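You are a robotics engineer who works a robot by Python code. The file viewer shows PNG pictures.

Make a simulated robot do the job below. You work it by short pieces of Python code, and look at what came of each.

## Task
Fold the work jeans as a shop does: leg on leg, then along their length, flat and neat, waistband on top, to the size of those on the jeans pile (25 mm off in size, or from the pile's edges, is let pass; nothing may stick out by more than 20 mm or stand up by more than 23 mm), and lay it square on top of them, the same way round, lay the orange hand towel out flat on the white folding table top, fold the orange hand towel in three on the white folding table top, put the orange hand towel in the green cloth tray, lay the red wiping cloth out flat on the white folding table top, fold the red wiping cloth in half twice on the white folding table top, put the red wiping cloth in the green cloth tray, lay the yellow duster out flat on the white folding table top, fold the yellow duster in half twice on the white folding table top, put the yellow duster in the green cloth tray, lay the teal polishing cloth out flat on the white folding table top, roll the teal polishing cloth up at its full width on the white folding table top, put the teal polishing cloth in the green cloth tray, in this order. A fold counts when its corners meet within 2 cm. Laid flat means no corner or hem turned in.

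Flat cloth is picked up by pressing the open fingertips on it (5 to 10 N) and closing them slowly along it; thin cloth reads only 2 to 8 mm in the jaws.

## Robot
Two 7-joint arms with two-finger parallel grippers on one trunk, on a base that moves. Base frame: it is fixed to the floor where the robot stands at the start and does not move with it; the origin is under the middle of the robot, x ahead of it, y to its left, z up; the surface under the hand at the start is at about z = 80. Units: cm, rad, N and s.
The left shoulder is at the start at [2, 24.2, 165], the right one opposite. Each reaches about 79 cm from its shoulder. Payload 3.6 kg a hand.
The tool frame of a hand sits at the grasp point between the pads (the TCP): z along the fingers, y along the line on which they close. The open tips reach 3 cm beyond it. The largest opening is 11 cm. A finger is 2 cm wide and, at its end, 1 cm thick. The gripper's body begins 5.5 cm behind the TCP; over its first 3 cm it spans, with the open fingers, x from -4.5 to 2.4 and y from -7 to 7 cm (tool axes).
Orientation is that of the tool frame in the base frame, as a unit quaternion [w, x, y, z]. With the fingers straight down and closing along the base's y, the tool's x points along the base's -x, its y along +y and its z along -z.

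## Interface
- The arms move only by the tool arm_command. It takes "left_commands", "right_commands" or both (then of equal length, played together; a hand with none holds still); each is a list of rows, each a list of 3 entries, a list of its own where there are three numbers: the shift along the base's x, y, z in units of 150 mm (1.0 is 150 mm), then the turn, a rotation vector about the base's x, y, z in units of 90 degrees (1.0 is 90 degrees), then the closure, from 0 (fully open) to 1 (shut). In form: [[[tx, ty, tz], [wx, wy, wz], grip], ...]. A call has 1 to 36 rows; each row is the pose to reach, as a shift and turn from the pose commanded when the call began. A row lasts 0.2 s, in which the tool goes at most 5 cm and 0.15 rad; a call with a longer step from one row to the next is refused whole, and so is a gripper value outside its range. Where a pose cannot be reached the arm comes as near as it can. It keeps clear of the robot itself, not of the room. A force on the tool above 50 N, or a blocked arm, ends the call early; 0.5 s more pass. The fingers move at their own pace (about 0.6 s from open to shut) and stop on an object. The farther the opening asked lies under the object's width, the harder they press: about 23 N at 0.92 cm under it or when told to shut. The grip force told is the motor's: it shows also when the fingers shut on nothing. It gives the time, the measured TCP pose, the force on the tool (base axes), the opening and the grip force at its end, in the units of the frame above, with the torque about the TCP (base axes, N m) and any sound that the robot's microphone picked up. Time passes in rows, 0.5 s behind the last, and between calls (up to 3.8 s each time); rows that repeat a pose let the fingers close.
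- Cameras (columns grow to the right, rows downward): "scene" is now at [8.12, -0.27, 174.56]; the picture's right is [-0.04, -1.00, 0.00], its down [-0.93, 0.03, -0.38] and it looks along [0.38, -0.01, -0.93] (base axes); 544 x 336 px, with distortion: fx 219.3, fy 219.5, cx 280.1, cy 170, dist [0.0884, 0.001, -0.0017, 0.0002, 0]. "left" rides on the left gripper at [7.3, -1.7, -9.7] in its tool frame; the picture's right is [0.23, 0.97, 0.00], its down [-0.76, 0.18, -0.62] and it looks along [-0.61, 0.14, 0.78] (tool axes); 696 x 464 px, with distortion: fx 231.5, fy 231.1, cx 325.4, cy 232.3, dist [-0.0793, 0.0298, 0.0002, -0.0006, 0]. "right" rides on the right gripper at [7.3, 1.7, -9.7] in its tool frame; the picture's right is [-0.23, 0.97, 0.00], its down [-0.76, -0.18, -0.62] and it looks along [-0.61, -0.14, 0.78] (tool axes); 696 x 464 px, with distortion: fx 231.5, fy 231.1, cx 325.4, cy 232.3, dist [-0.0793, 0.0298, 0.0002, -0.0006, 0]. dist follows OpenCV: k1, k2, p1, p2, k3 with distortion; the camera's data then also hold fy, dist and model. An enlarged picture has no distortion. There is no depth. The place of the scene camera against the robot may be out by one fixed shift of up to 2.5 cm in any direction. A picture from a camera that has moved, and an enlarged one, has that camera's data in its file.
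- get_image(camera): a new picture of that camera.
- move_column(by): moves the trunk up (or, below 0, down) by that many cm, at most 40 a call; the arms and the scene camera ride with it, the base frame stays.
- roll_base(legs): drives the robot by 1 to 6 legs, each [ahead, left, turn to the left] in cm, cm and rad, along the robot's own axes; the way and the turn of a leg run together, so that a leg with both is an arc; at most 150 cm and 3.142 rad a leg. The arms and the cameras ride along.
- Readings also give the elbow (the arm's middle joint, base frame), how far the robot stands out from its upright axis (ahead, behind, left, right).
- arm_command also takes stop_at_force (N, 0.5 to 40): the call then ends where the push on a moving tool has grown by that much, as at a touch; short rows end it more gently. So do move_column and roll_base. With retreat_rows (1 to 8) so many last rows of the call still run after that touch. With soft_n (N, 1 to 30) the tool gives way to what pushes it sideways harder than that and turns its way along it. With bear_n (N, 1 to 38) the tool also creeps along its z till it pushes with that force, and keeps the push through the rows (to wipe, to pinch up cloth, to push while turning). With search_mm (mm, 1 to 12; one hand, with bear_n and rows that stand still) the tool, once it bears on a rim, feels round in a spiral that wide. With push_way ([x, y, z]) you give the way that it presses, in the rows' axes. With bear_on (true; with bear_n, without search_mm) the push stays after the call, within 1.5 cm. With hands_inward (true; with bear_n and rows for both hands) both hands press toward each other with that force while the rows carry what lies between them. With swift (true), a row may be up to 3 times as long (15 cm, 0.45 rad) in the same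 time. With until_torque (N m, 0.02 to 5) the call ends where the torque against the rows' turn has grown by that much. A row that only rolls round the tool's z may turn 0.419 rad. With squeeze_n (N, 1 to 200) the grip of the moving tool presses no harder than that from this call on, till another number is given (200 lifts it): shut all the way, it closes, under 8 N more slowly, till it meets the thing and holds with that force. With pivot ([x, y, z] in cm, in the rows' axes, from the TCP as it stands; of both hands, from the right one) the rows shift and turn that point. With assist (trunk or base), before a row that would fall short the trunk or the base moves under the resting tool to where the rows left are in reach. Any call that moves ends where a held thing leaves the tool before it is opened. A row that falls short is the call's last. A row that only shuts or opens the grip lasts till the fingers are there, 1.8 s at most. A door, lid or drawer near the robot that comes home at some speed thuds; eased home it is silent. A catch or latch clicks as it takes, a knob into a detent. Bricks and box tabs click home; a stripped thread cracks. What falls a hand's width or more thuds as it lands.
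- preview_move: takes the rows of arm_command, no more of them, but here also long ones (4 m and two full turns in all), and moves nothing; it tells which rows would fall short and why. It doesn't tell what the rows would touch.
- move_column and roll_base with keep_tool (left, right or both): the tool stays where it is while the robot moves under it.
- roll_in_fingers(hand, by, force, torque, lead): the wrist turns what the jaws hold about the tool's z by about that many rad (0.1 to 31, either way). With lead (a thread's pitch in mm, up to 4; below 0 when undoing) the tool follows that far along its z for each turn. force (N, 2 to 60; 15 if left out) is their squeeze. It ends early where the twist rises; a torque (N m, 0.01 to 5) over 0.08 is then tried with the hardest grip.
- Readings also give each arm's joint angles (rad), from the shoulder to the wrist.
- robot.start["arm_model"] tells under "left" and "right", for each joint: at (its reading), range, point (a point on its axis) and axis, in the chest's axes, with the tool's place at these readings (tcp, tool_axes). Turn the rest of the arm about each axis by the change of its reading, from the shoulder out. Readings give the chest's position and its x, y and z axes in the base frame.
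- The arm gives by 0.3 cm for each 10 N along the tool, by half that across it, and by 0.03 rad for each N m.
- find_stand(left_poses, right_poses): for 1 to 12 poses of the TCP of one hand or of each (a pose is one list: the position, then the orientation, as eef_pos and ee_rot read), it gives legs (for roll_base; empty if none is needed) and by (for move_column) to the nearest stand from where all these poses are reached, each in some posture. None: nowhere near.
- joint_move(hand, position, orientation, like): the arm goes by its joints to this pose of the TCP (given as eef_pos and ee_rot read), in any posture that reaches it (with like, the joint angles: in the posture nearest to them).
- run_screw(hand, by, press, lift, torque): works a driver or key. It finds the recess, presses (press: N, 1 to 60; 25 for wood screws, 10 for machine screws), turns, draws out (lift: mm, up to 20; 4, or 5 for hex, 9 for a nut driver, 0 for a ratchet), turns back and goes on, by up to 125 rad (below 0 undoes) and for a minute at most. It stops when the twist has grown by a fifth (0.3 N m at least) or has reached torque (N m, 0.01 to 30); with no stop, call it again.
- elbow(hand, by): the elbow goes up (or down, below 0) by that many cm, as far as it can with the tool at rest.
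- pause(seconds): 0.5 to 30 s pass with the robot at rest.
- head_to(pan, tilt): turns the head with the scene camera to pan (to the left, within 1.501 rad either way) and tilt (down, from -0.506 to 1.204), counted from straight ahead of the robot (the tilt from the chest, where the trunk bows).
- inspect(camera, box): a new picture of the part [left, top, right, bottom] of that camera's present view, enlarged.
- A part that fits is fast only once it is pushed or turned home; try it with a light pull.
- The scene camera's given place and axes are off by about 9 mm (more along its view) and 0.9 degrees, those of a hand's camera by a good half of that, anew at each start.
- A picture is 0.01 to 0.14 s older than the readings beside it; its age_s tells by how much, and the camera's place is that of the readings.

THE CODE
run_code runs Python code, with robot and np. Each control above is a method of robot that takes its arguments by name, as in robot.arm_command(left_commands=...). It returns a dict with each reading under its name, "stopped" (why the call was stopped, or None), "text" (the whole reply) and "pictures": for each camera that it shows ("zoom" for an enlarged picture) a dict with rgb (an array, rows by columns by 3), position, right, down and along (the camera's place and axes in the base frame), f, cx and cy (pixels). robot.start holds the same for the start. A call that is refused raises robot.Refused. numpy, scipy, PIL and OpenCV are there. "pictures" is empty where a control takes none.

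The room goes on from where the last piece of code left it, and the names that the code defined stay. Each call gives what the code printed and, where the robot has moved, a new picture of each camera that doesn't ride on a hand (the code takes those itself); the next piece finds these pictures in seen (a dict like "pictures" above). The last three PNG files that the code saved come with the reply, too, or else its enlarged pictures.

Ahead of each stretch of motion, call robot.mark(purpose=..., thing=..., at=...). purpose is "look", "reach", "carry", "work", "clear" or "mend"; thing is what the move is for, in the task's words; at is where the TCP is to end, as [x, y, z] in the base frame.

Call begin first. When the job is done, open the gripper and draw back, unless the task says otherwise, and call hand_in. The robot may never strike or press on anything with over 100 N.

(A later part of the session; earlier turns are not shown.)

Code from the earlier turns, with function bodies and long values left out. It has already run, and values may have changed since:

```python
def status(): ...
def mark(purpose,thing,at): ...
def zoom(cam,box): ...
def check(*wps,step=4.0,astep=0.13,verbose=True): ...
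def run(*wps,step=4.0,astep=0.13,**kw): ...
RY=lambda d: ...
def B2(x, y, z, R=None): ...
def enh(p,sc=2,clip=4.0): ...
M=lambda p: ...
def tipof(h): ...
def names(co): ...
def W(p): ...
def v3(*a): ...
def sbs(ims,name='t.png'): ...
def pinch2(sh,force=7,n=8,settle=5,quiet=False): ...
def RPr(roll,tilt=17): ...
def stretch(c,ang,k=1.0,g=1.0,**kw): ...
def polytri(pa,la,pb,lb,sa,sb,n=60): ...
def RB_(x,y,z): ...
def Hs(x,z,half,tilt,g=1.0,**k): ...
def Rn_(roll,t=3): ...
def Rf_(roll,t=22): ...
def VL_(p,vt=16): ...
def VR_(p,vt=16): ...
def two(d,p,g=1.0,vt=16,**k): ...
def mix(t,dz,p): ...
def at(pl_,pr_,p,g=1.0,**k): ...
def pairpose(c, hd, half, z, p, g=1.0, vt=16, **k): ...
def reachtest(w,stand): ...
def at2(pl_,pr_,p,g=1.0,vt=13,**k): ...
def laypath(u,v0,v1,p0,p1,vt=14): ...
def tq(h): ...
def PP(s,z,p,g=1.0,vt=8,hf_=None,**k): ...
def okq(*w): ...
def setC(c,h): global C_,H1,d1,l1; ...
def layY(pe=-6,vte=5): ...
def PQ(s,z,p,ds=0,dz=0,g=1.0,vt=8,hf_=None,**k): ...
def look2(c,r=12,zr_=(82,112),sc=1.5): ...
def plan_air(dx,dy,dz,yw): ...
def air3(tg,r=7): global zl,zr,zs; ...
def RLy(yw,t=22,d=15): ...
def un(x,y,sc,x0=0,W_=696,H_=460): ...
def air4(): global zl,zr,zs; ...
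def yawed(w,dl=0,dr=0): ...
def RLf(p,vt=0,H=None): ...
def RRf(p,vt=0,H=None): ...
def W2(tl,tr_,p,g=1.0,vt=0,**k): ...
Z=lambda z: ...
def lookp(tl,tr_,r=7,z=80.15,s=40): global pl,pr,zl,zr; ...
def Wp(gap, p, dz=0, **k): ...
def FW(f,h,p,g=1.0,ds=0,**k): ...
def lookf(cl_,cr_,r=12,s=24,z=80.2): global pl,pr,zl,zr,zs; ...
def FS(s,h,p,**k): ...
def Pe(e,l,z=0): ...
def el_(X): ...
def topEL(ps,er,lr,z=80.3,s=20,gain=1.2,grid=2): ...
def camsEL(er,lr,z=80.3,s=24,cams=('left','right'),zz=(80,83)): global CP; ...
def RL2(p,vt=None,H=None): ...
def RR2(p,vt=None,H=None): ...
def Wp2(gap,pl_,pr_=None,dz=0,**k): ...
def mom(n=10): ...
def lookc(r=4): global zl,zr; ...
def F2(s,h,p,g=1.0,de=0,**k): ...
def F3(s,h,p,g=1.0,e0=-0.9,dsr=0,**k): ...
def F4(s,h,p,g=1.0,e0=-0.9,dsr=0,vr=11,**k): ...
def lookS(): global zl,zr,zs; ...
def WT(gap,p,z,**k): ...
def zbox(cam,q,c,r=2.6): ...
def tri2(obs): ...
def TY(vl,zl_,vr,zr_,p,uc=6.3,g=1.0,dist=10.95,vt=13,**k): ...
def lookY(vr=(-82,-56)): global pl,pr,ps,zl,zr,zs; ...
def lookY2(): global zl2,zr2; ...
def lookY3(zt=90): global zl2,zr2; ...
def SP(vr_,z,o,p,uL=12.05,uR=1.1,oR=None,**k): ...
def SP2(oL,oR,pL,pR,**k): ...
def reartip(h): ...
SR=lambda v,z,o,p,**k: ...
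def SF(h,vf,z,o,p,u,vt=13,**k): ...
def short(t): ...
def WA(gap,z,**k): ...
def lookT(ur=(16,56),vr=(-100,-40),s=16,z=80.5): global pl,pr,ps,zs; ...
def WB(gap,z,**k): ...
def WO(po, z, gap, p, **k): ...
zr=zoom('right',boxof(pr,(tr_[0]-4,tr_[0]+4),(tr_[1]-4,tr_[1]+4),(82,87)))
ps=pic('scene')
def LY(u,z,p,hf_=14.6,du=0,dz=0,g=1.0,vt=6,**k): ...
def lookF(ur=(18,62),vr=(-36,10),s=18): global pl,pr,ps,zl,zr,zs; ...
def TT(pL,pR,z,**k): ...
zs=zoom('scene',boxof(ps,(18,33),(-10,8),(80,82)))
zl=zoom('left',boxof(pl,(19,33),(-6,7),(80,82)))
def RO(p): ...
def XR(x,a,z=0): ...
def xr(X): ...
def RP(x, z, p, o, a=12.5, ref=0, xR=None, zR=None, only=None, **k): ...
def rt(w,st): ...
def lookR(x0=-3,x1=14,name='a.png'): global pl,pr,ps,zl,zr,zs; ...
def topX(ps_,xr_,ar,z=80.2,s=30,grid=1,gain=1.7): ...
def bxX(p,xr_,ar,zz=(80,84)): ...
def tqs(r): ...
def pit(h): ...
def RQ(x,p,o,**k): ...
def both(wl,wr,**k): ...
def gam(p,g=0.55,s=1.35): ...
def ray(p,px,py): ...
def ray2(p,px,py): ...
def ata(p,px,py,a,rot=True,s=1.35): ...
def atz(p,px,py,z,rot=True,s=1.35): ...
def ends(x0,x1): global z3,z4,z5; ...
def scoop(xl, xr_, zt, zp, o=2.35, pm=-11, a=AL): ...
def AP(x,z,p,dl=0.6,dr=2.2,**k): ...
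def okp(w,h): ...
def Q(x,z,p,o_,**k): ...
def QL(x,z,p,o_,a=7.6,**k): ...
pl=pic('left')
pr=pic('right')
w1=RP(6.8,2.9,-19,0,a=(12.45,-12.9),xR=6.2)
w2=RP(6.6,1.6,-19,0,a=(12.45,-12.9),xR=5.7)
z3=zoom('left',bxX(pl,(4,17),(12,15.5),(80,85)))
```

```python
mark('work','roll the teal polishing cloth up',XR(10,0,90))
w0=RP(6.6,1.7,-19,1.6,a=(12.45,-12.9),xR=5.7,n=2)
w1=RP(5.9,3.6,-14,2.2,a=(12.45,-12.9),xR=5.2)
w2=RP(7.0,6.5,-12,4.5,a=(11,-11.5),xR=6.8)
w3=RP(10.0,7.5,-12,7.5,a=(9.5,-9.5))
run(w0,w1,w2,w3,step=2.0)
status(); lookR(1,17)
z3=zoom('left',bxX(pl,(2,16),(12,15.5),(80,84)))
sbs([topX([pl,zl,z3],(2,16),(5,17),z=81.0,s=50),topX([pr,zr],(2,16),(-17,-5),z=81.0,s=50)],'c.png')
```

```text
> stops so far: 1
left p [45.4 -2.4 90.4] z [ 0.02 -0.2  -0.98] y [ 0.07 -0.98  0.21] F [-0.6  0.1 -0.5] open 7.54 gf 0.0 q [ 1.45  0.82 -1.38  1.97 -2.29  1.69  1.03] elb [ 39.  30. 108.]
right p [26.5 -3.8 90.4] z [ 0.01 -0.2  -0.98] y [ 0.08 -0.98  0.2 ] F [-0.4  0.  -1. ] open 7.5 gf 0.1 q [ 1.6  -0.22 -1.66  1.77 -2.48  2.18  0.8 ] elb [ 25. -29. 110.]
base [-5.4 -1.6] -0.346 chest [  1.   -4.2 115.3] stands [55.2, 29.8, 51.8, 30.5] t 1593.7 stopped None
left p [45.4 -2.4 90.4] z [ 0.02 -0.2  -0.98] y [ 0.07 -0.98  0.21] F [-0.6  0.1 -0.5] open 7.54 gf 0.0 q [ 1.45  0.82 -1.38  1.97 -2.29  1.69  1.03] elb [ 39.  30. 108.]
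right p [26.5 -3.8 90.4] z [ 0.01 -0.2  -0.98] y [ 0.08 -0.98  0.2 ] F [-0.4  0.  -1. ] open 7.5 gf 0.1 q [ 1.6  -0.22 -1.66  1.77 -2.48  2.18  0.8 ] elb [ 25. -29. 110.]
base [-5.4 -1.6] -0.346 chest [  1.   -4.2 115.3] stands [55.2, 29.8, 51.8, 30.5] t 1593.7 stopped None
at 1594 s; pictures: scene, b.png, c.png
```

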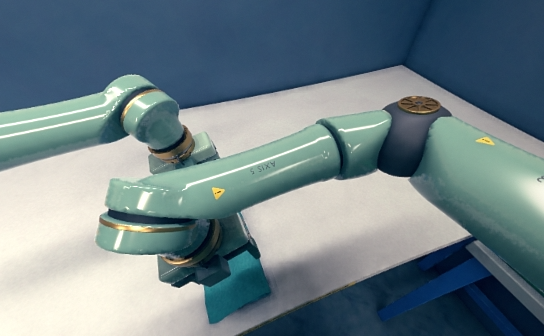

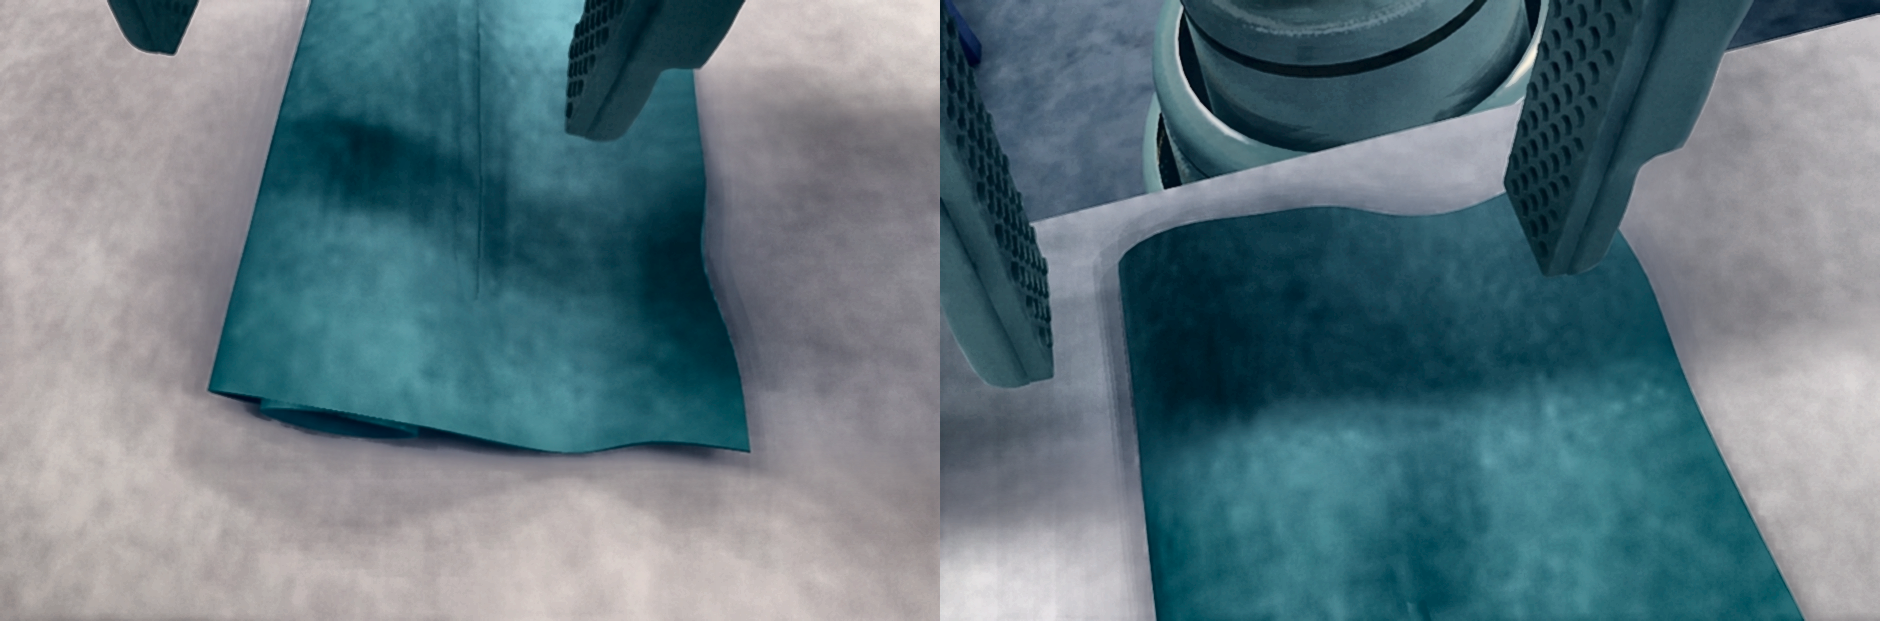

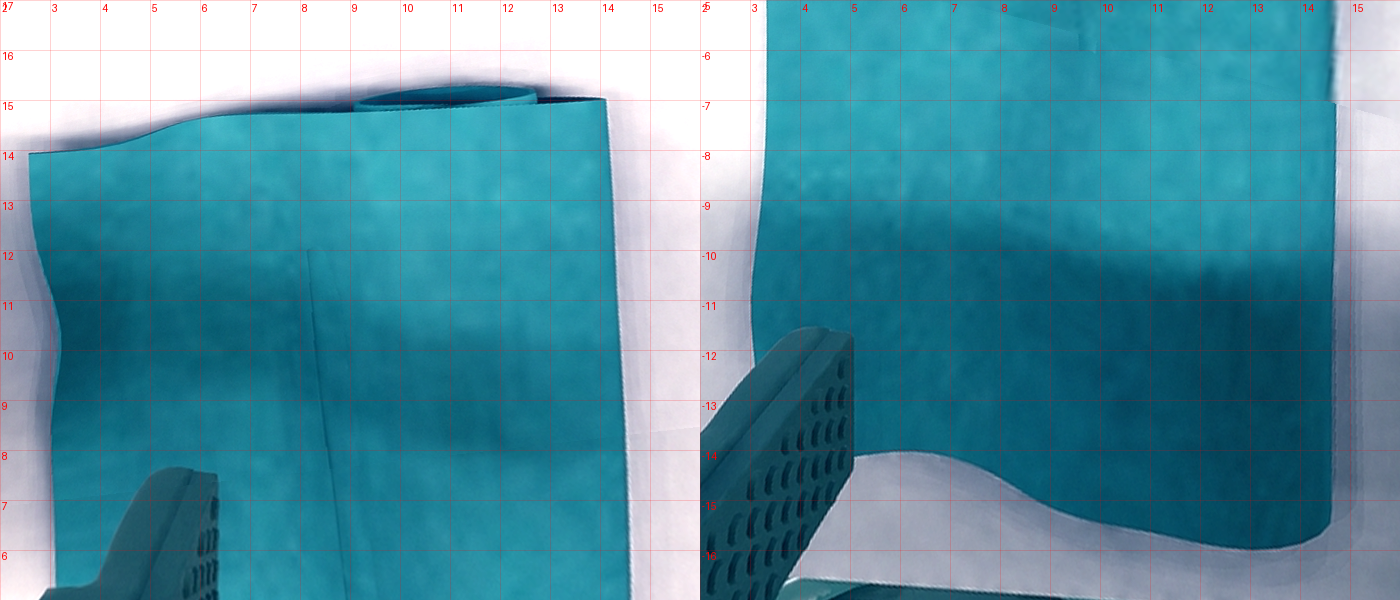

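```python
mark('work','roll the teal polishing cloth up',XR(11,0,83.5))
A_=(8.9,-8.9)
w1=RP(11.1,3.8,-2,8.8,a=A_)
w2=RP(11.1,0.5,0,8.8,a=A_)
run(w1,w2,step=2.0)
w3=RP(11.0,0.45,0,3.4,a=A_,n=5)
run(w3)
status(); lookR(1,17)
z3=zoom('left',bxX(pl,(2,16),(12,15.5),(80,84)))
sbs([topX([pl,zl,z3],(2,16),(5,17),z=81.0,s=50),enh(zs,1.2,3)],'c.png')
```

```text
> stops so far: 1
left p [45.  -4.1 83.5] z [-0.   -0.01 -1.  ] y [ 0.07 -1.    0.  ] F [-0.5 -0.4 -0.1] open 8.81 gf 0.0 q [ 1.43  0.64 -1.54  1.78 -2.4   1.75  1.04] elb [ 41.  24. 106.]
right p [27.3 -5.6 83.5] z [ 0.01 -0.   -1.  ] y [ 0.06 -1.    0.  ] F [ 0.5  0.9 -0.2] open 8.83 gf 0.1 q [ 1.41 -0.02 -1.7   1.83 -2.54  1.88  0.87] elb [ 23. -35. 104.]
base [-5.4 -1.6] -0.346 chest [  0.9  -4.1 115.4] stands [56.5, 29.8, 46.6, 29.6] t 1595.7 stopped None
  > stops so far: 1
left p [45.  -4.1 83.5] z [-0. -0. -1.] y [ 0.07 -1.    0.  ] F [-0.8  0.6  0. ] open 3.26 gf 0.1 q [ 1.43  0.63 -1.55  1.78 -2.4   1.76  1.04] elb [ 40.  24. 106.]
right p [27.1 -5.4 83.5] z [ 0. -0. -1.] y [ 0.08 -1.    0.  ] F [-0.4  0.1  1.2] open 3.32 gf 0.1 q [ 1.41 -0.03 -1.7   1.82 -2.53  1.87  0.86] elb [ 23. -34. 105.]
base [-5.4 -1.6] -0.346 chest [  0.9  -4.1 115.4] stands [56.5, 29.8, 46.5, 29.7] t 1597.0 stopped None
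left p [45.  -4.1 83.5] z [-0. -0. -1.] y [ 0.07 -1.    0.  ] F [-0.8  0.6  0. ] open 3.26 gf 0.1 q [ 1.43  0.63 -1.55  1.78 -2.4   1.76  1.04] elb [ 40.  24. 106.]
right p [27.1 -5.4 83.5] z [ 0. -0. -1.] y [ 0.08 -1.    0.  ] F [-0.4  0.1  1.2] open 3.32 gf 0.1 q [ 1.41 -0.03 -1.7   1.82 -2.53  1.87  0.86] elb [ 23. -34. 105.]
base [-5.4 -1.6] -0.346 chest [  0.9  -4.1 115.4] stands [56.5, 29.8, 46.5, 29.7] t 1597.0 stopped None
at 1597 s; pictures: scene, b.png, c.png
```

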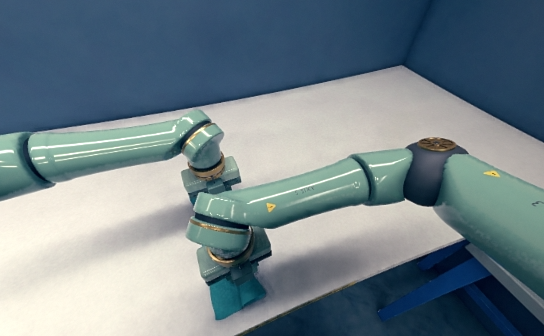

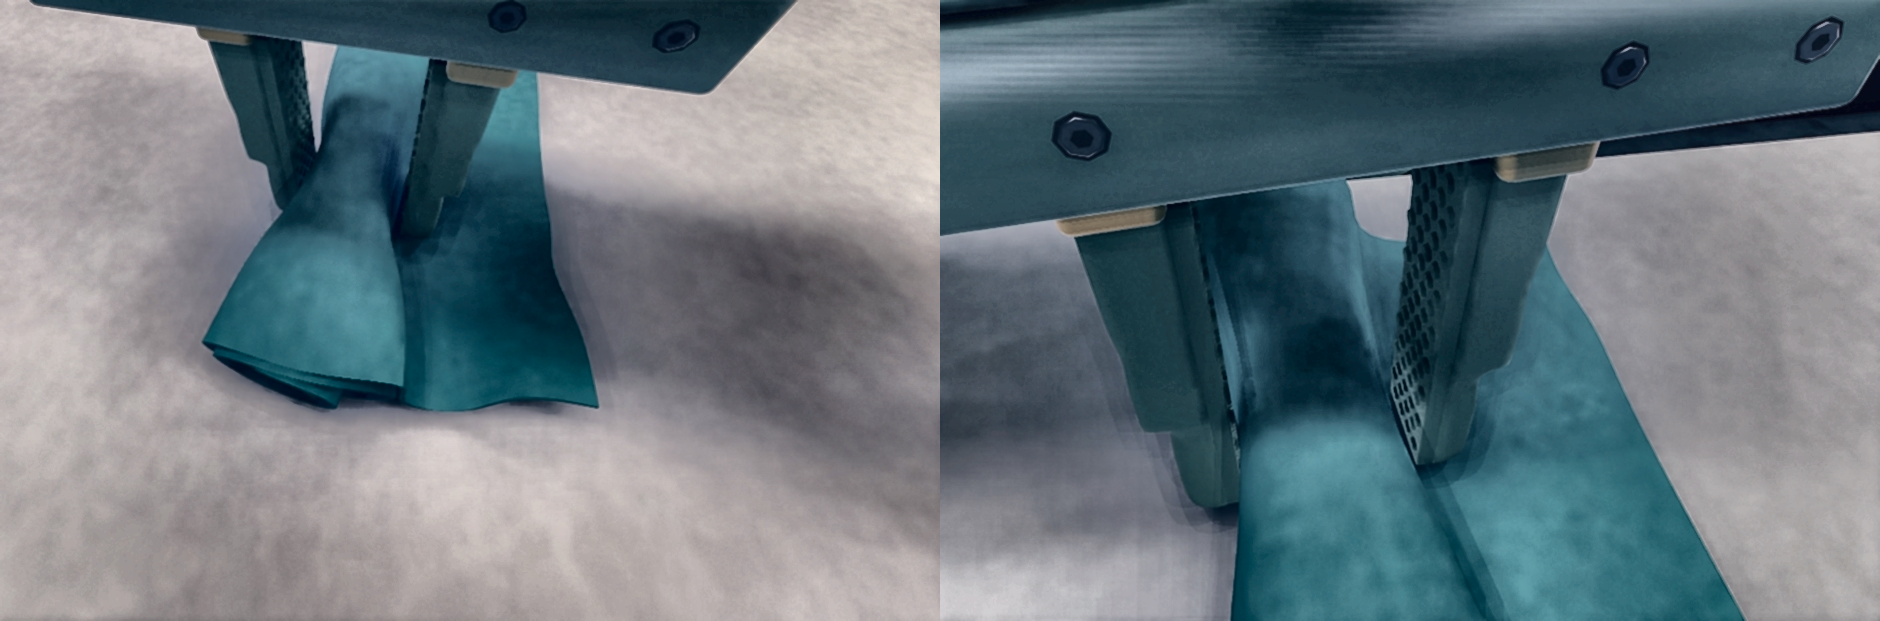

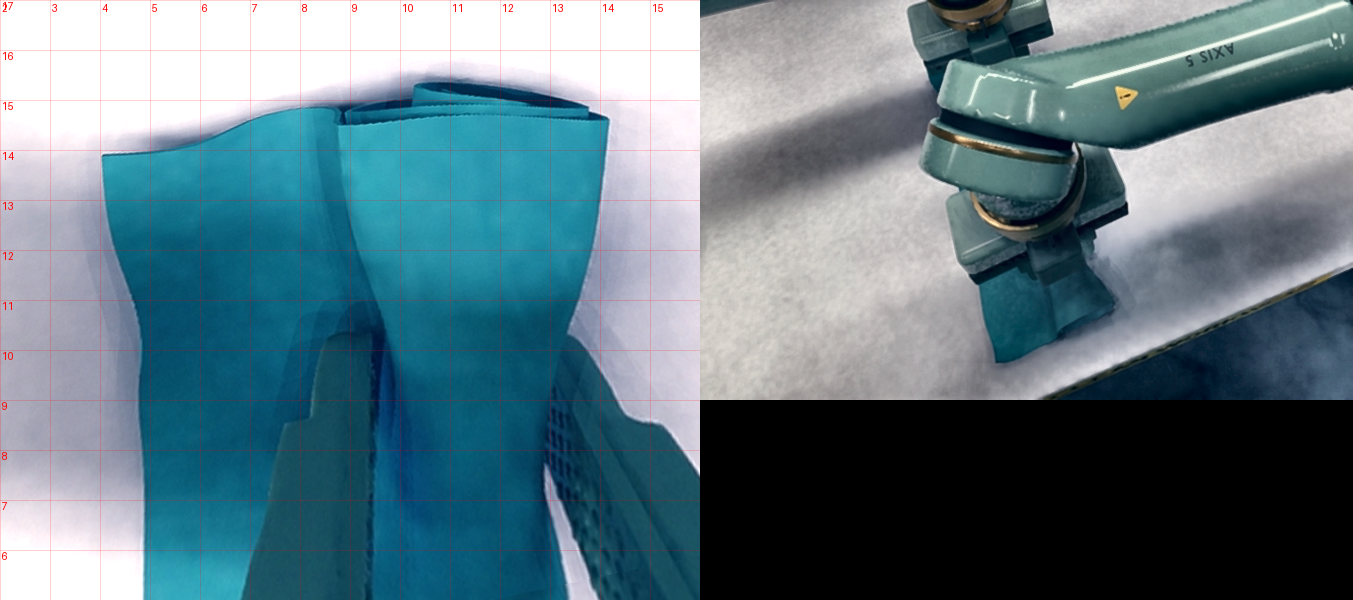

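```python
w3=RP(11.0,0.45,0,2.4,a=A_,n=3)
w4=RP(11.4,3.0,-5,2.4,a=A_,n=3)
run(w3,w4)
status(); lookR(1,17)
z3=zoom('left',bxX(pl,(2,16),(12,15.5),(80,86)))
sbs([enh(z3,1.3,4).rotate(180),enh(zs,1.4,3)],'c.png')
```

```text
> stops so far: 1
left p [45.  -4.1 85.9] z [ 0.01 -0.09 -1.  ] y [ 0.07 -0.99  0.09] F [ 0.2 -0.4  0. ] open 2.41 gf 0.1 q [ 1.43  0.69 -1.49  1.85 -2.38  1.72  1.06] elb [ 40.  26. 107.]
right p [27.3 -5.5 86. ] z [ 0.   -0.08 -1.  ] y [ 0.07 -0.99  0.08] F [-0.4  0.6  0. ] open 2.41 gf 0.1 q [ 1.5  -0.09 -1.7   1.81 -2.49  1.97  0.86] elb [ 24. -32. 107.]
base [-5.4 -1.6] -0.346 chest [  1.   -4.1 115.4] stands [56.1, 29.8, 48.2, 29.9] t 1599.2 stopped None
left p [45.  -4.1 85.9] z [ 0.01 -0.09 -1.  ] y [ 0.07 -0.99  0.09] F [ 0.2 -0.4  0. ] open 2.41 gf 0.1 q [ 1.43  0.69 -1.49  1.85 -2.38  1.72  1.06] elb [ 40.  26. 107.]
right p [27.3 -5.5 86. ] z [ 0.   -0.08 -1.  ] y [ 0.07 -0.99  0.08] F [-0.4  0.6  0. ] open 2.41 gf 0.1 q [ 1.5  -0.09 -1.7   1.81 -2.49  1.97  0.86] elb [ 24. -32. 107.]
base [-5.4 -1.6] -0.346 chest [  1.   -4.1 115.4] stands [56.1, 29.8, 48.2, 29.9] t 1599.2 stopped None
at 1599 s; pictures: scene, b.png, c.png
```

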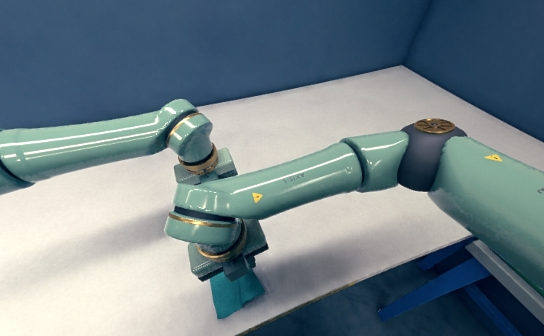

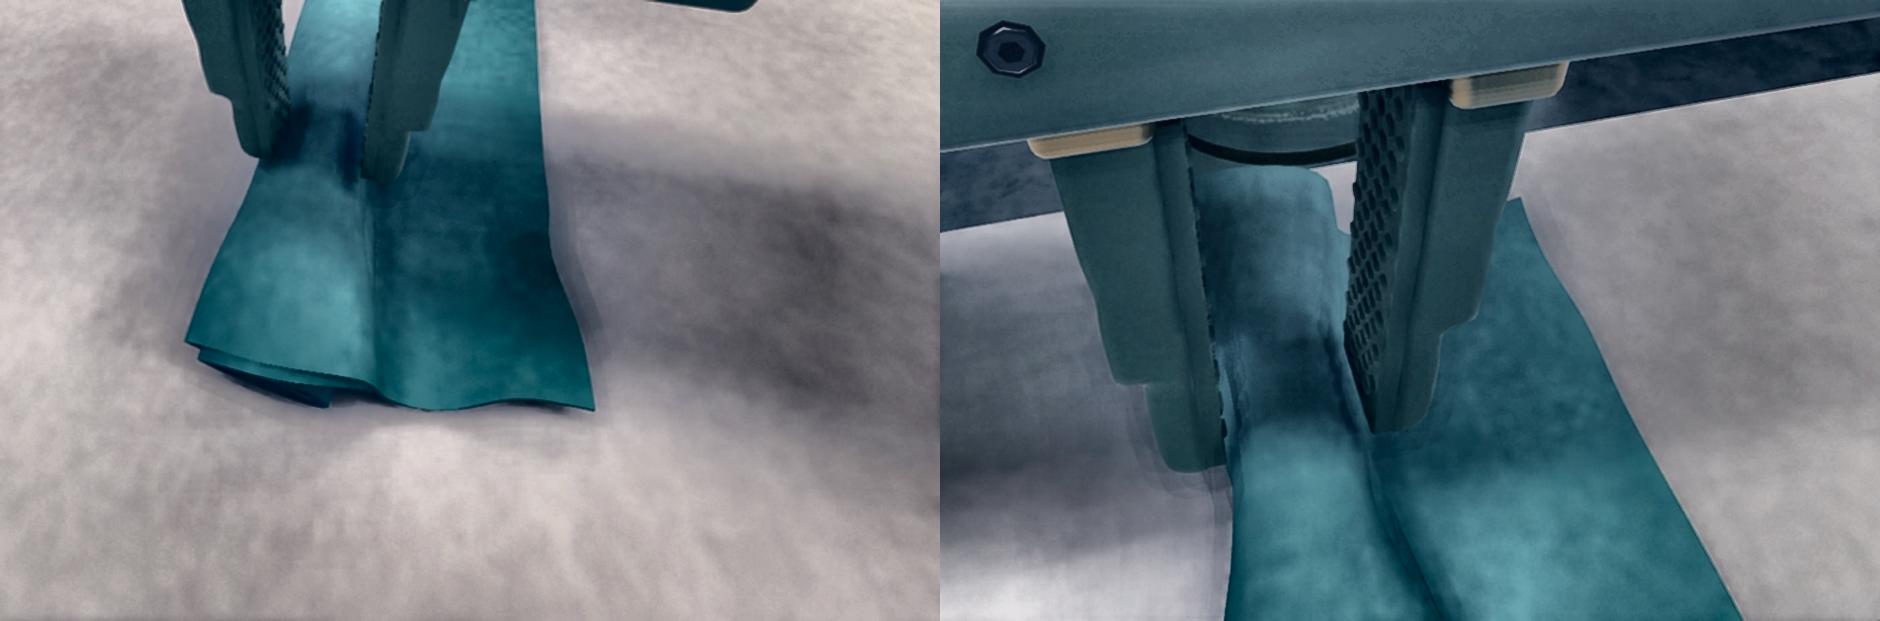

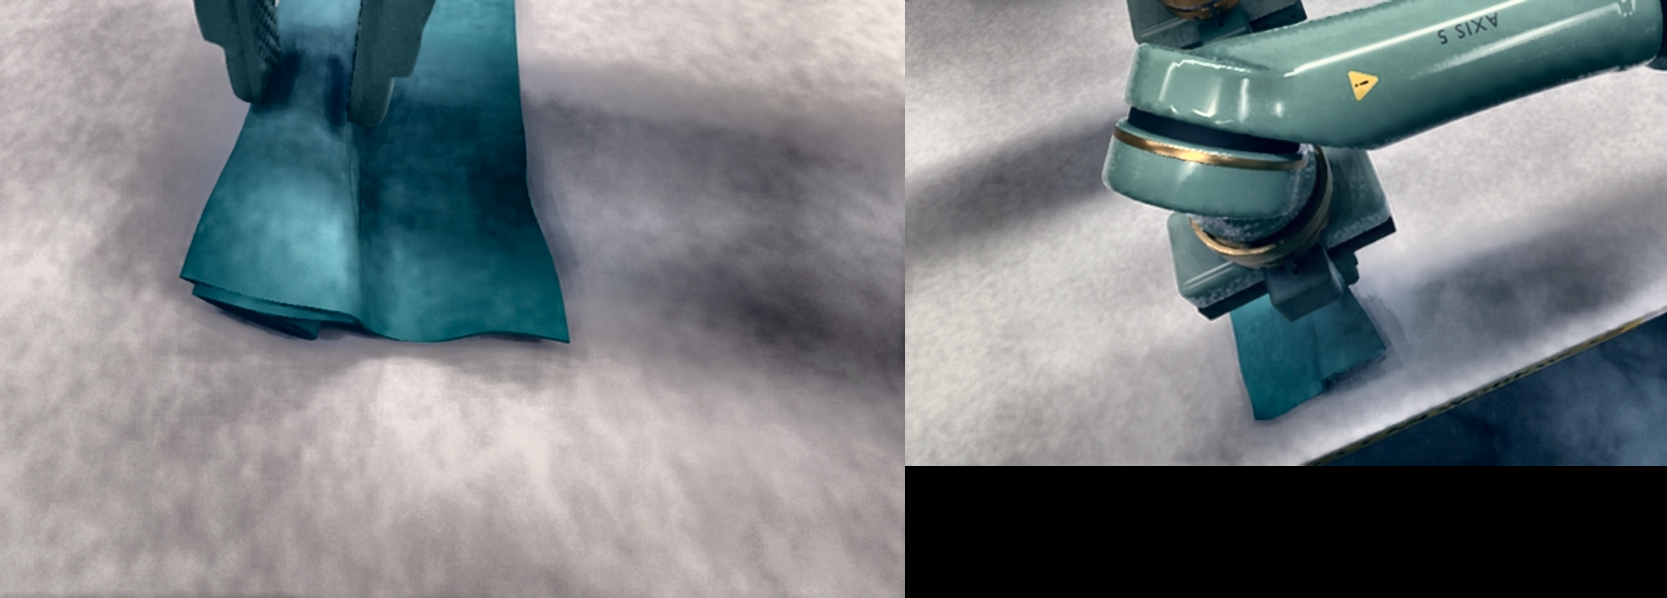

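```python
mark('mend','roll the teal polishing cloth up',XR(11,0,83.5))
A_=(10.6,-10.6)
w0=RP(11.3,3.1,-4,6.6,a=(9.2,-9.2),n=2)
w1=RP(11.3,2.4,-2,7.4,a=A_)
w2=RP(11.3,0.45,0,7.4,a=A_)
run(w0,w1,w2,step=2.0)
mark('work','roll the teal polishing cloth up',XR(11,0,83.5))
w3=RP(11.3,0.45,0,0,a=A_,n=7)
run(w3,squeeze_n=12)
status(); lookR(1,17)
z3=zoom('left',bxX(pl,(2,16),(12,15.5),(80,86)))
sbs([enh(z3,1.3,4).rotate(180),enh(zs,1.4,3)],'c.png')
```

```text
> stops so far: 1
left p [46.8 -4.3 83.5] z [ 0.  0. -1.] y [ 0.07 -1.   -0.  ] F [-0.2 -0.2  0.8] open 7.43 gf 0.0 q [ 1.44  0.62 -1.55  1.71 -2.39  1.75  0.99] elb [ 40.  24. 107.]
right p [25.6 -5.8 83.5] z [-0. -0. -1.] y [ 0.08 -1.    0.  ] F [ 0.3 -0.2 -0.1] open 7.42 gf 0.1 q [ 1.41 -0.01 -1.72  1.88 -2.54  1.88  0.9 ] elb [ 23. -35. 104.]
base [-5.4 -1.6] -0.346 chest [  0.9  -4.1 115.4] stands [58.2, 29.8, 46.2, 29.6] t 1600.5 stopped None
  > stops so far: 1
left p [46.6 -4.4 83.8] z [-0.  0. -1.] y [ 0.07 -1.   -0.  ] F [-0.2 -1.2  6.4] open 1.4 gf 10.1 q [ 1.44  0.61 -1.55  1.71 -2.38  1.76  0.99] elb [ 41.  23. 107.]
right p [25.5 -5.8 83.7] z [ 0.01  0.   -1.  ] y [ 0.07 -1.   -0.  ] F [-0.7 -0.2  5.4] open 1.59 gf 11.4 q [ 1.41 -0.01 -1.72  1.89 -2.54  1.88  0.92] elb [ 23. -35. 104.]
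base [-5.4 -1.6] -0.346 chest [  0.9  -4.3 115.2] stands [58.1, 29.8, 46.1, 29.6] t 1605.0 stopped None
left p [46.6 -4.4 83.8] z [-0.  0. -1.] y [ 0.07 -1.   -0.  ] F [-0.2 -1.2  6.4] open 1.4 gf 10.1 q [ 1.44  0.61 -1.55  1.71 -2.38  1.76  0.99] elb [ 41.  23. 107.]
right p [25.5 -5.8 83.7] z [ 0.01  0.   -1.  ] y [ 0.07 -1.   -0.  ] F [-0.7 -0.2  5.4] open 1.59 gf 11.4 q [ 1.41 -0.01 -1.72  1.89 -2.54  1.88  0.92] elb [ 23. -35. 104.]
base [-5.4 -1.6] -0.346 chest [  0.9  -4.3 115.2] stands [58.1, 29.8, 46.1, 29.6] t 1605.0 stopped None
at 1605 s; pictures: scene, b.png, c.png
```

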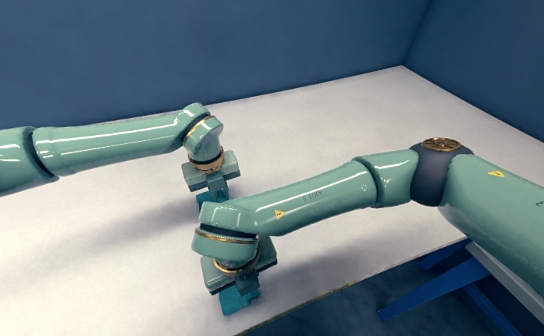

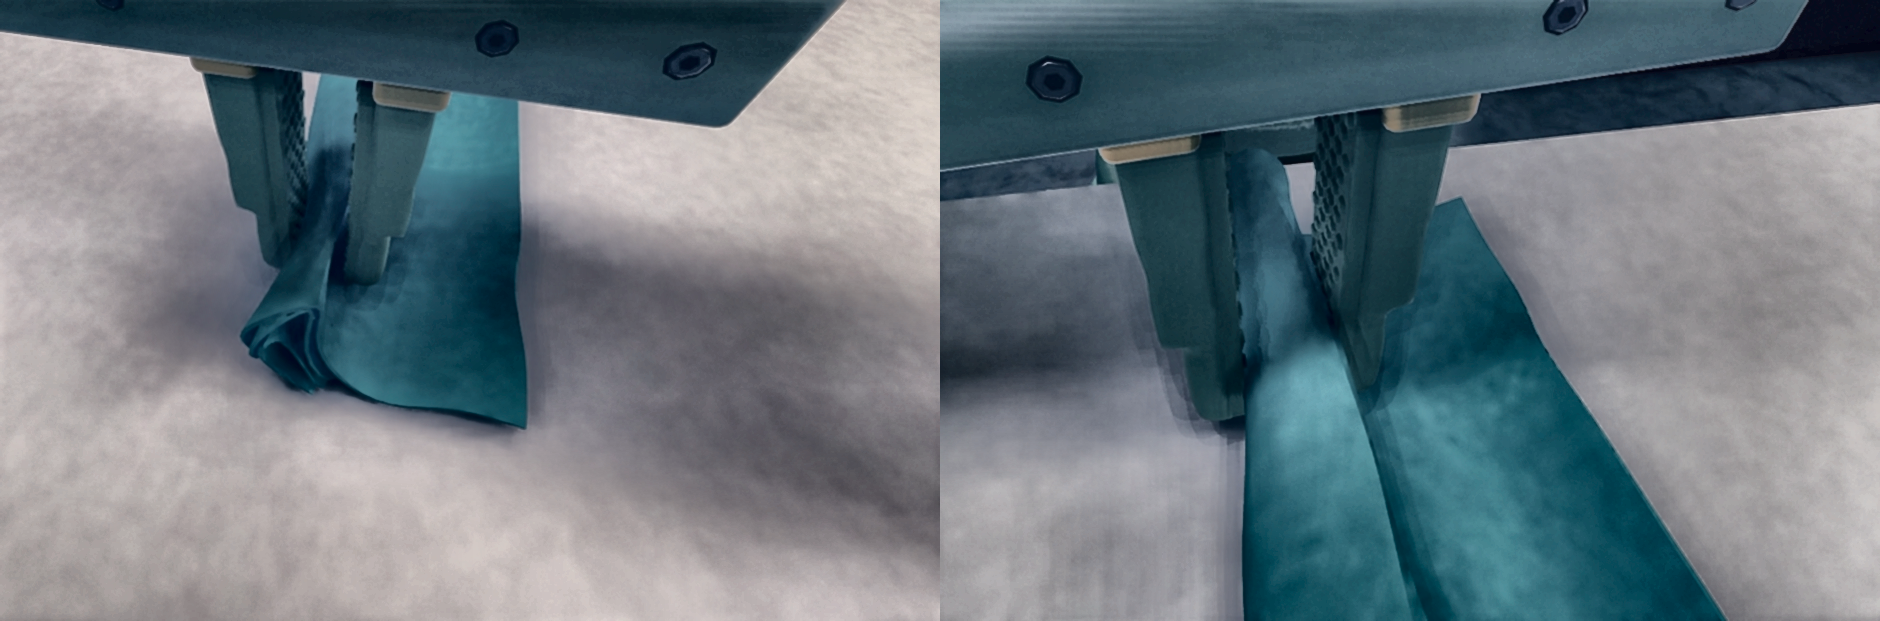

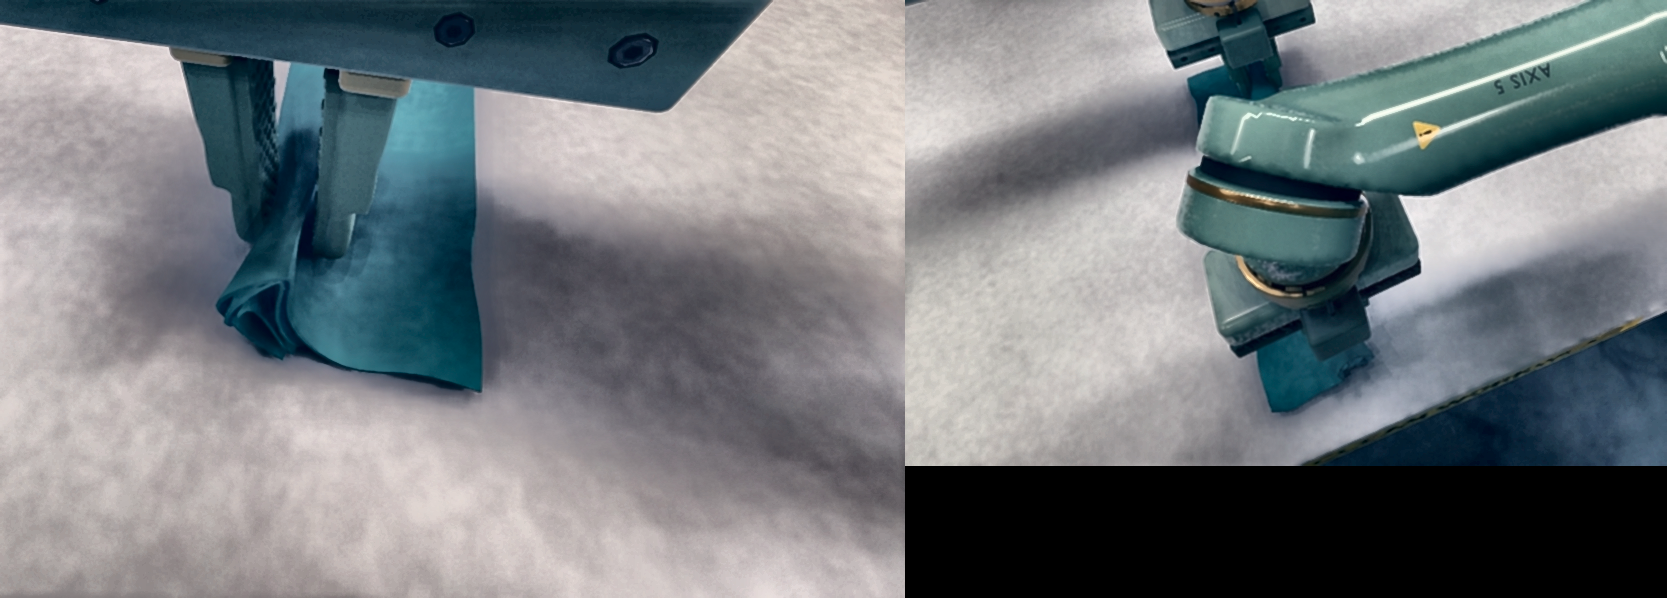

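```python
w1=RP(11.8,3.0,-6,0,a=A_)
w2=RP(15.0,6.3,-18,0,a=A_)
w3=RP(18.5,7.0,-32,0,a=A_)
run(w1,w2,w3,step=1.8)
status(); lookR(10,24)
z3=zoom('left',bxX(pl,(12,24),(12,15.5),(80,90)))
sbs([enh(z3,1.3,4).rotate(180),enh(zs,1.4,3)],'c.png')
```

```text
> stops so far: 1
left p [47.1 -9.8 89.3] z [ 0.04 -0.53 -0.85] y [ 0.06 -0.84  0.53] F [-0.7  0.1  0.1] open 0.6 gf 10.9 q [ 1.23  0.74 -1.2   1.86 -2.24  1.32  1.08] elb [ 38.  28. 103.]
right p [ 26.  -11.3  89.3] z [ 0.04 -0.52 -0.85] y [ 0.06 -0.85  0.53] F [ 1.2  0.9 -1. ] open 0.6 gf 11.0 q [ 1.78 -0.23 -1.9   1.82 -2.4   2.25  0.82] elb [ 26. -29. 115.]
base [-5.4 -1.6] -0.346 chest [  1.1  -4.1 115.4] stands [57.9, 29.8, 50.4, 30.6] t 1607.5 stopped None
left p [47.1 -9.8 89.3] z [ 0.04 -0.53 -0.85] y [ 0.06 -0.84  0.53] F [-0.7  0.1  0.1] open 0.6 gf 10.9 q [ 1.23  0.74 -1.2   1.86 -2.24  1.32  1.08] elb [ 38.  28. 103.]
right p [ 26.  -11.3  89.3] z [ 0.04 -0.52 -0.85] y [ 0.06 -0.85  0.53] F [ 1.2  0.9 -1. ] open 0.6 gf 11.0 q [ 1.78 -0.23 -1.9   1.82 -2.4   2.25  0.82] elb [ 26. -29. 115.]
base [-5.4 -1.6] -0.346 chest [  1.1  -4.1 115.4] stands [57.9, 29.8, 50.4, 30.6] t 1607.5 stopped None
at 1608 s; pictures: scene, b.png, c.png
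```

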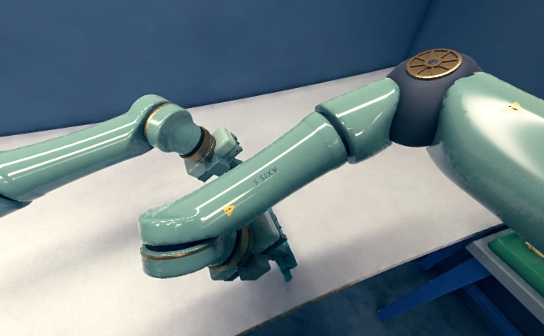

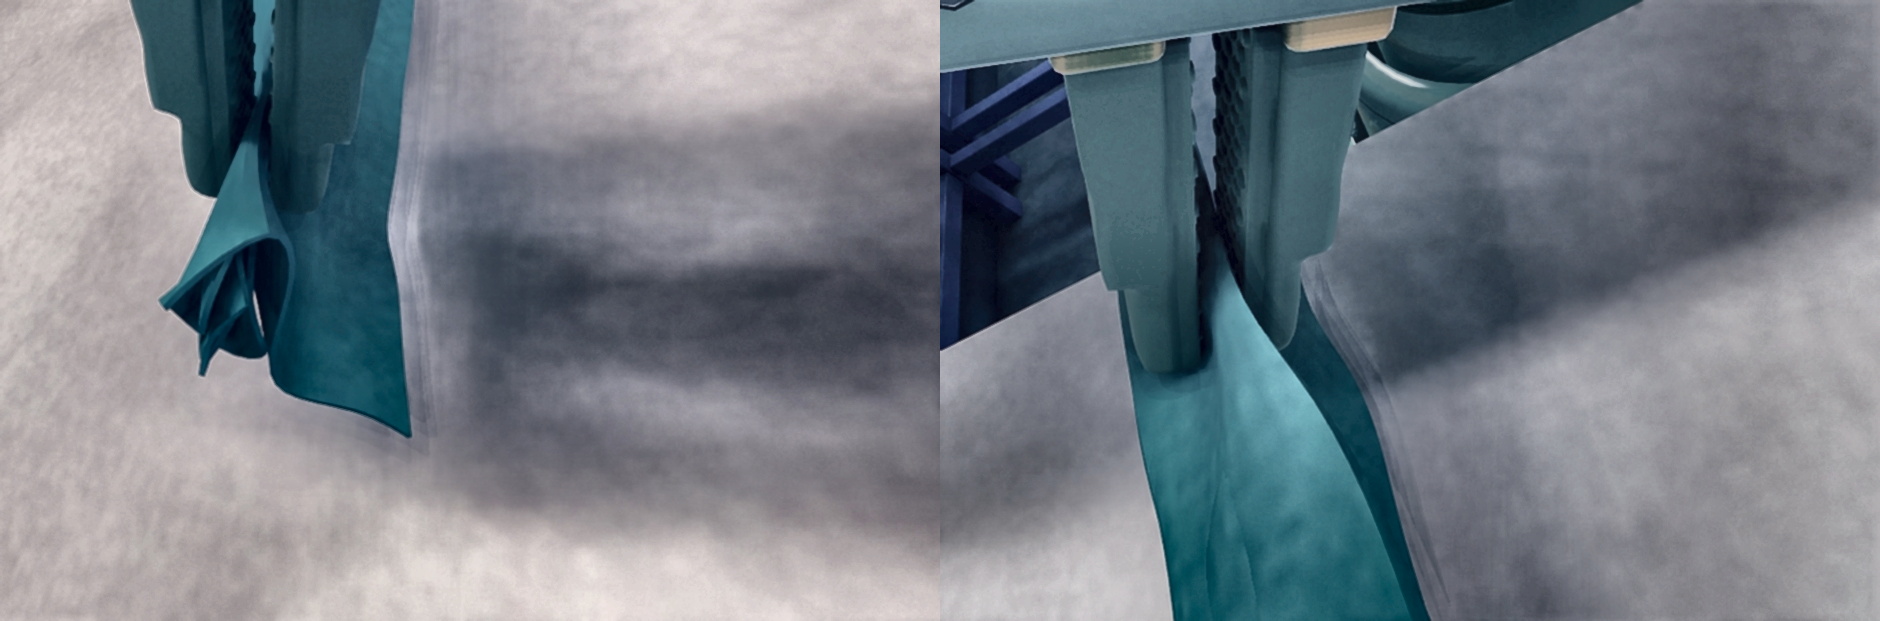

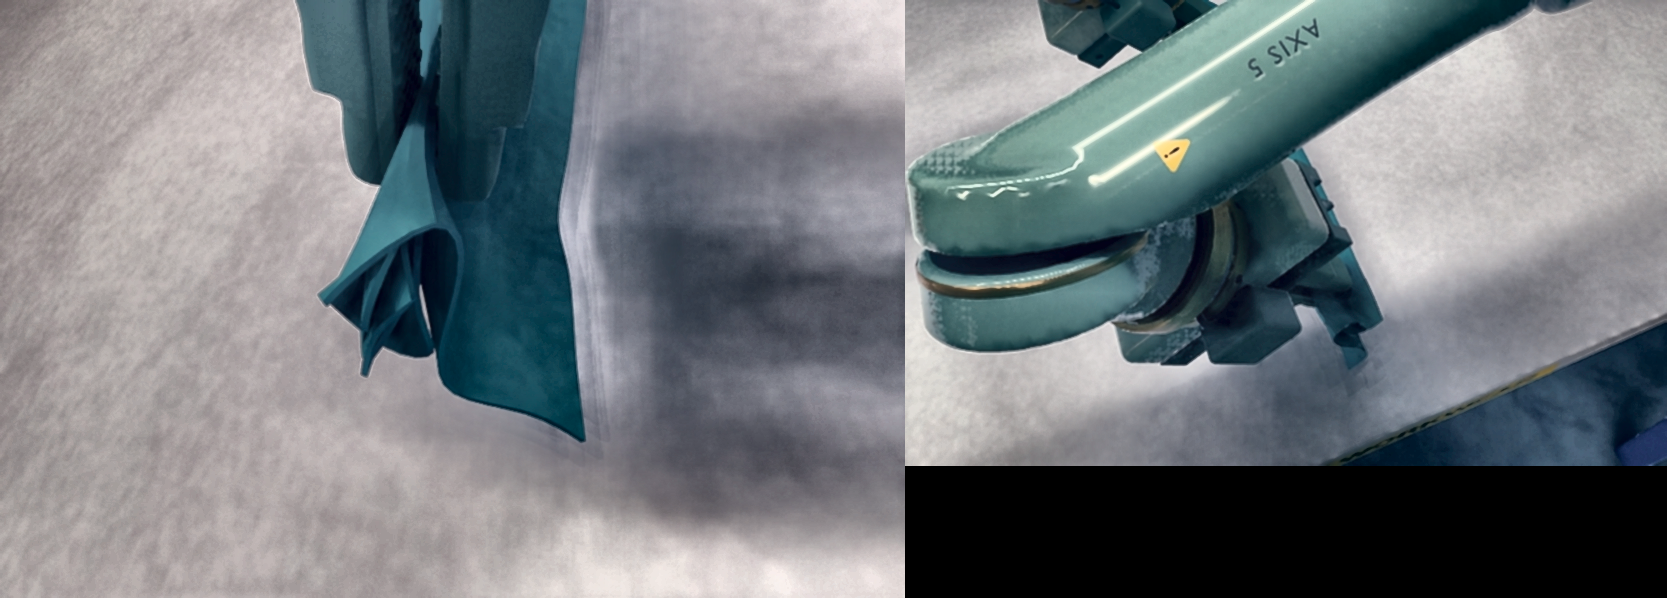

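```python
print(z3['rgb'].shape)
H,Wd=z3['rgb'].shape[:2]
def q3(x,y,s=1.3): return (Wd-1-x/s,H-1-y/s)
for nm,(x,y),a in (('hem',(585,440),14.0),('bend',(445,385),14.3),('front',(320,300),14.3),('bottom',(365,375),14.6),('top',(440,228),14.3),('hem mid',(558,235),10.5),('hem',(585,0),2)):
    print(nm,ata(z3,*q3(x,y),a))
z5=zoom('scene',bxX(ps,(14,23),(-16,-9),(80,89))); enh(z5,1.8,4).save('b.png')
enh(pr,1.6,3).rotate(180).save('c.png')
```

```text
(460, 696, 3)
hem [16.75 14.   12.25]
bend [15.6  14.3  11.61]
front [15.3  14.3  10.16]
bottom [14.64 14.6  11.74]
top [17.62 14.3   8.9 ]
hem mid [28.01 10.5   1.8 ]
hem [105.99   2.   -71.9 ]
at 1608 s; pictures: b.png, c.png
```

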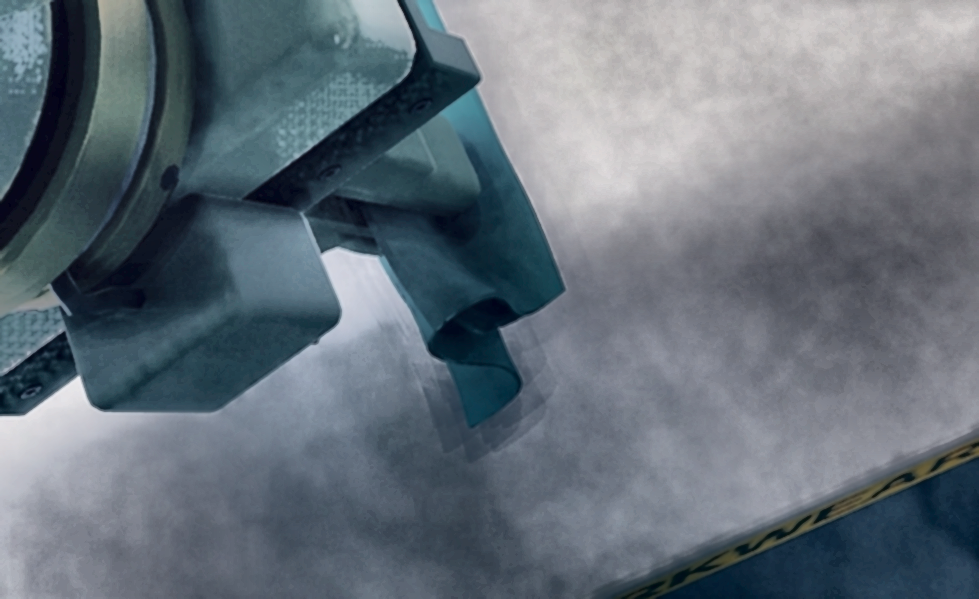

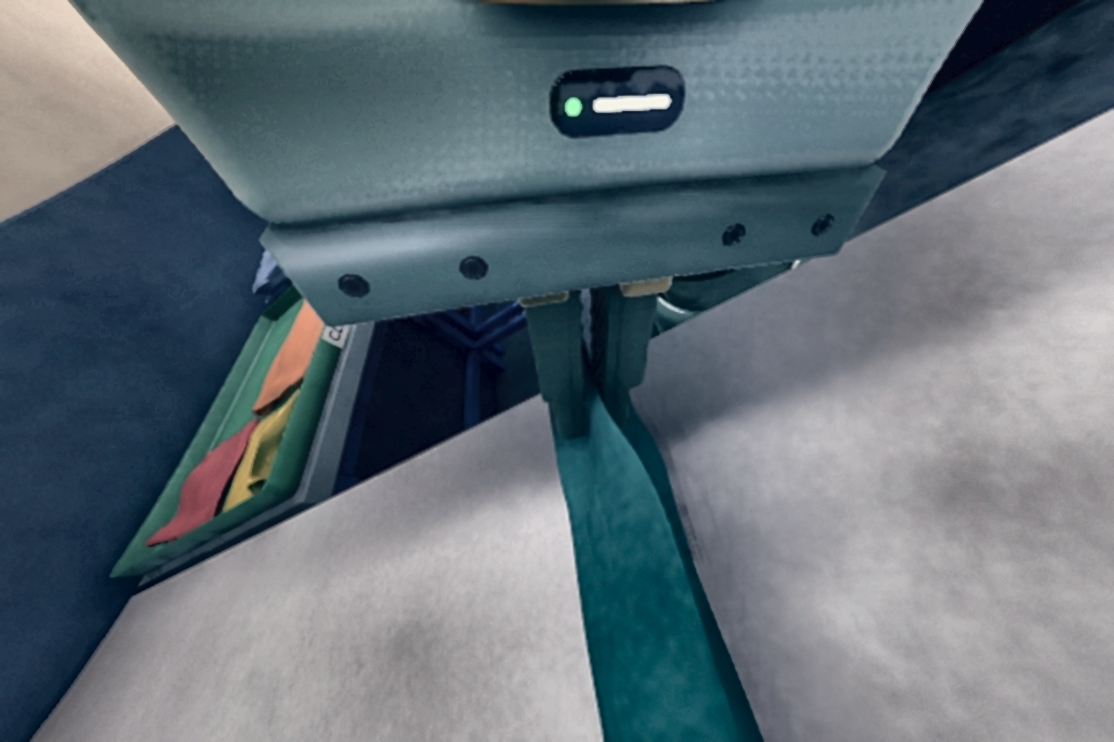

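```python
for nm,(x,y),a in (('hem',(585,440),14.0),('bend',(445,385),14.3),('front',(320,300),14.3),('bottom',(365,375),14.6),('top',(440,228),14.3),('hem mid',(558,235),10.5),('hem',(585,0),2)):
    print(nm,ata(z3,x,y,a,rot=True,s=1.3))
for nm,(x,y),a in (('hem',(472,427),-14.4),('bend',(522,383),-14.6),('front',(565,290),-14.7),('rear',(430,348),-14.5),('top',(490,298),-14.5)):
    print(nm,ata(z5,x,y,a,rot=False,s=1.8))
```

```text
hem [17.68 14.   -0.18]
bend [18.76 14.3   4.07]
front [18.8 14.3  8. ]
bottom [19.69 14.6   5.36]
top [15.31 14.3   9.96]
hem mid [17.43 10.5   2.65]
hem [17.85  2.    1.67]
hem [ 17.39 -14.4    3.25]
bend [ 18.42 -14.6    5.66]
front [ 19.02 -14.7   11.13]
rear [ 16.23 -14.5   10.87]
top [ 17.46 -14.5   12.13]
at 1608 s; pictures: none, as the robot has not moved
```

```python
w1=RP(22.0,6.6,-46,0,a=A_)
w2=RP(20.0,5.1,-46,0,a=A_)
w3=RP(17.5,4.0,-41,0,a=A_)
w4=RP(15.3,2.9,-35,0,a=A_)
run(w1,w2,w3,w4,step=1.6)
status(); lookR(10,24)
z3=zoom('left',bxX(pl,(10,24),(12,15.5),(80,87))); z5=zoom('scene',bxX(ps,(11,23),(-16,-9),(80,87)))
sbs([enh(z3,1.3,4).rotate(180),enh(z5,1.6,3)],'c.png')
```

```text
> stops so far: 1
left p [46.9 -6.5 85.3] z [ 0.04 -0.57 -0.82] y [ 0.06 -0.82  0.57] F [-2.   0.2 -0.3] open 0.59 gf 11.1 q [ 1.08  0.84 -1.16  1.89 -2.22  1.18  1.02] elb [ 36.  32. 102.]
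right p [25.9 -8.  85.3] z [ 0.04 -0.57 -0.82] y [ 0.06 -0.82  0.57] F [ 2.  -0.2  0.4] open 0.6 gf 11.1 q [ 1.69 -0.38 -1.98  1.64 -2.44  2.26  0.81] elb [ 25. -24. 112.]
base [-5.4 -1.6] -0.346 chest [  1.   -4.3 115.2] stands [56.4, 29.8, 52.9, 31.1] t 1610.5 stopped None
left p [46.9 -6.5 85.3] z [ 0.04 -0.57 -0.82] y [ 0.06 -0.82  0.57] F [-2.   0.2 -0.3] open 0.59 gf 11.1 q [ 1.08  0.84 -1.16  1.89 -2.22  1.18  1.02] elb [ 36.  32. 102.]
right p [25.9 -8.  85.3] z [ 0.04 -0.57 -0.82] y [ 0.06 -0.82  0.57] F [ 2.  -0.2  0.4] open 0.6 gf 11.1 q [ 1.69 -0.38 -1.98  1.64 -2.44  2.26  0.81] elb [ 25. -24. 112.]
base [-5.4 -1.6] -0.346 chest [  1.   -4.3 115.2] stands [56.4, 29.8, 52.9, 31.1] t 1610.5 stopped None
at 1610 s; pictures: scene, b.png, c.png
```

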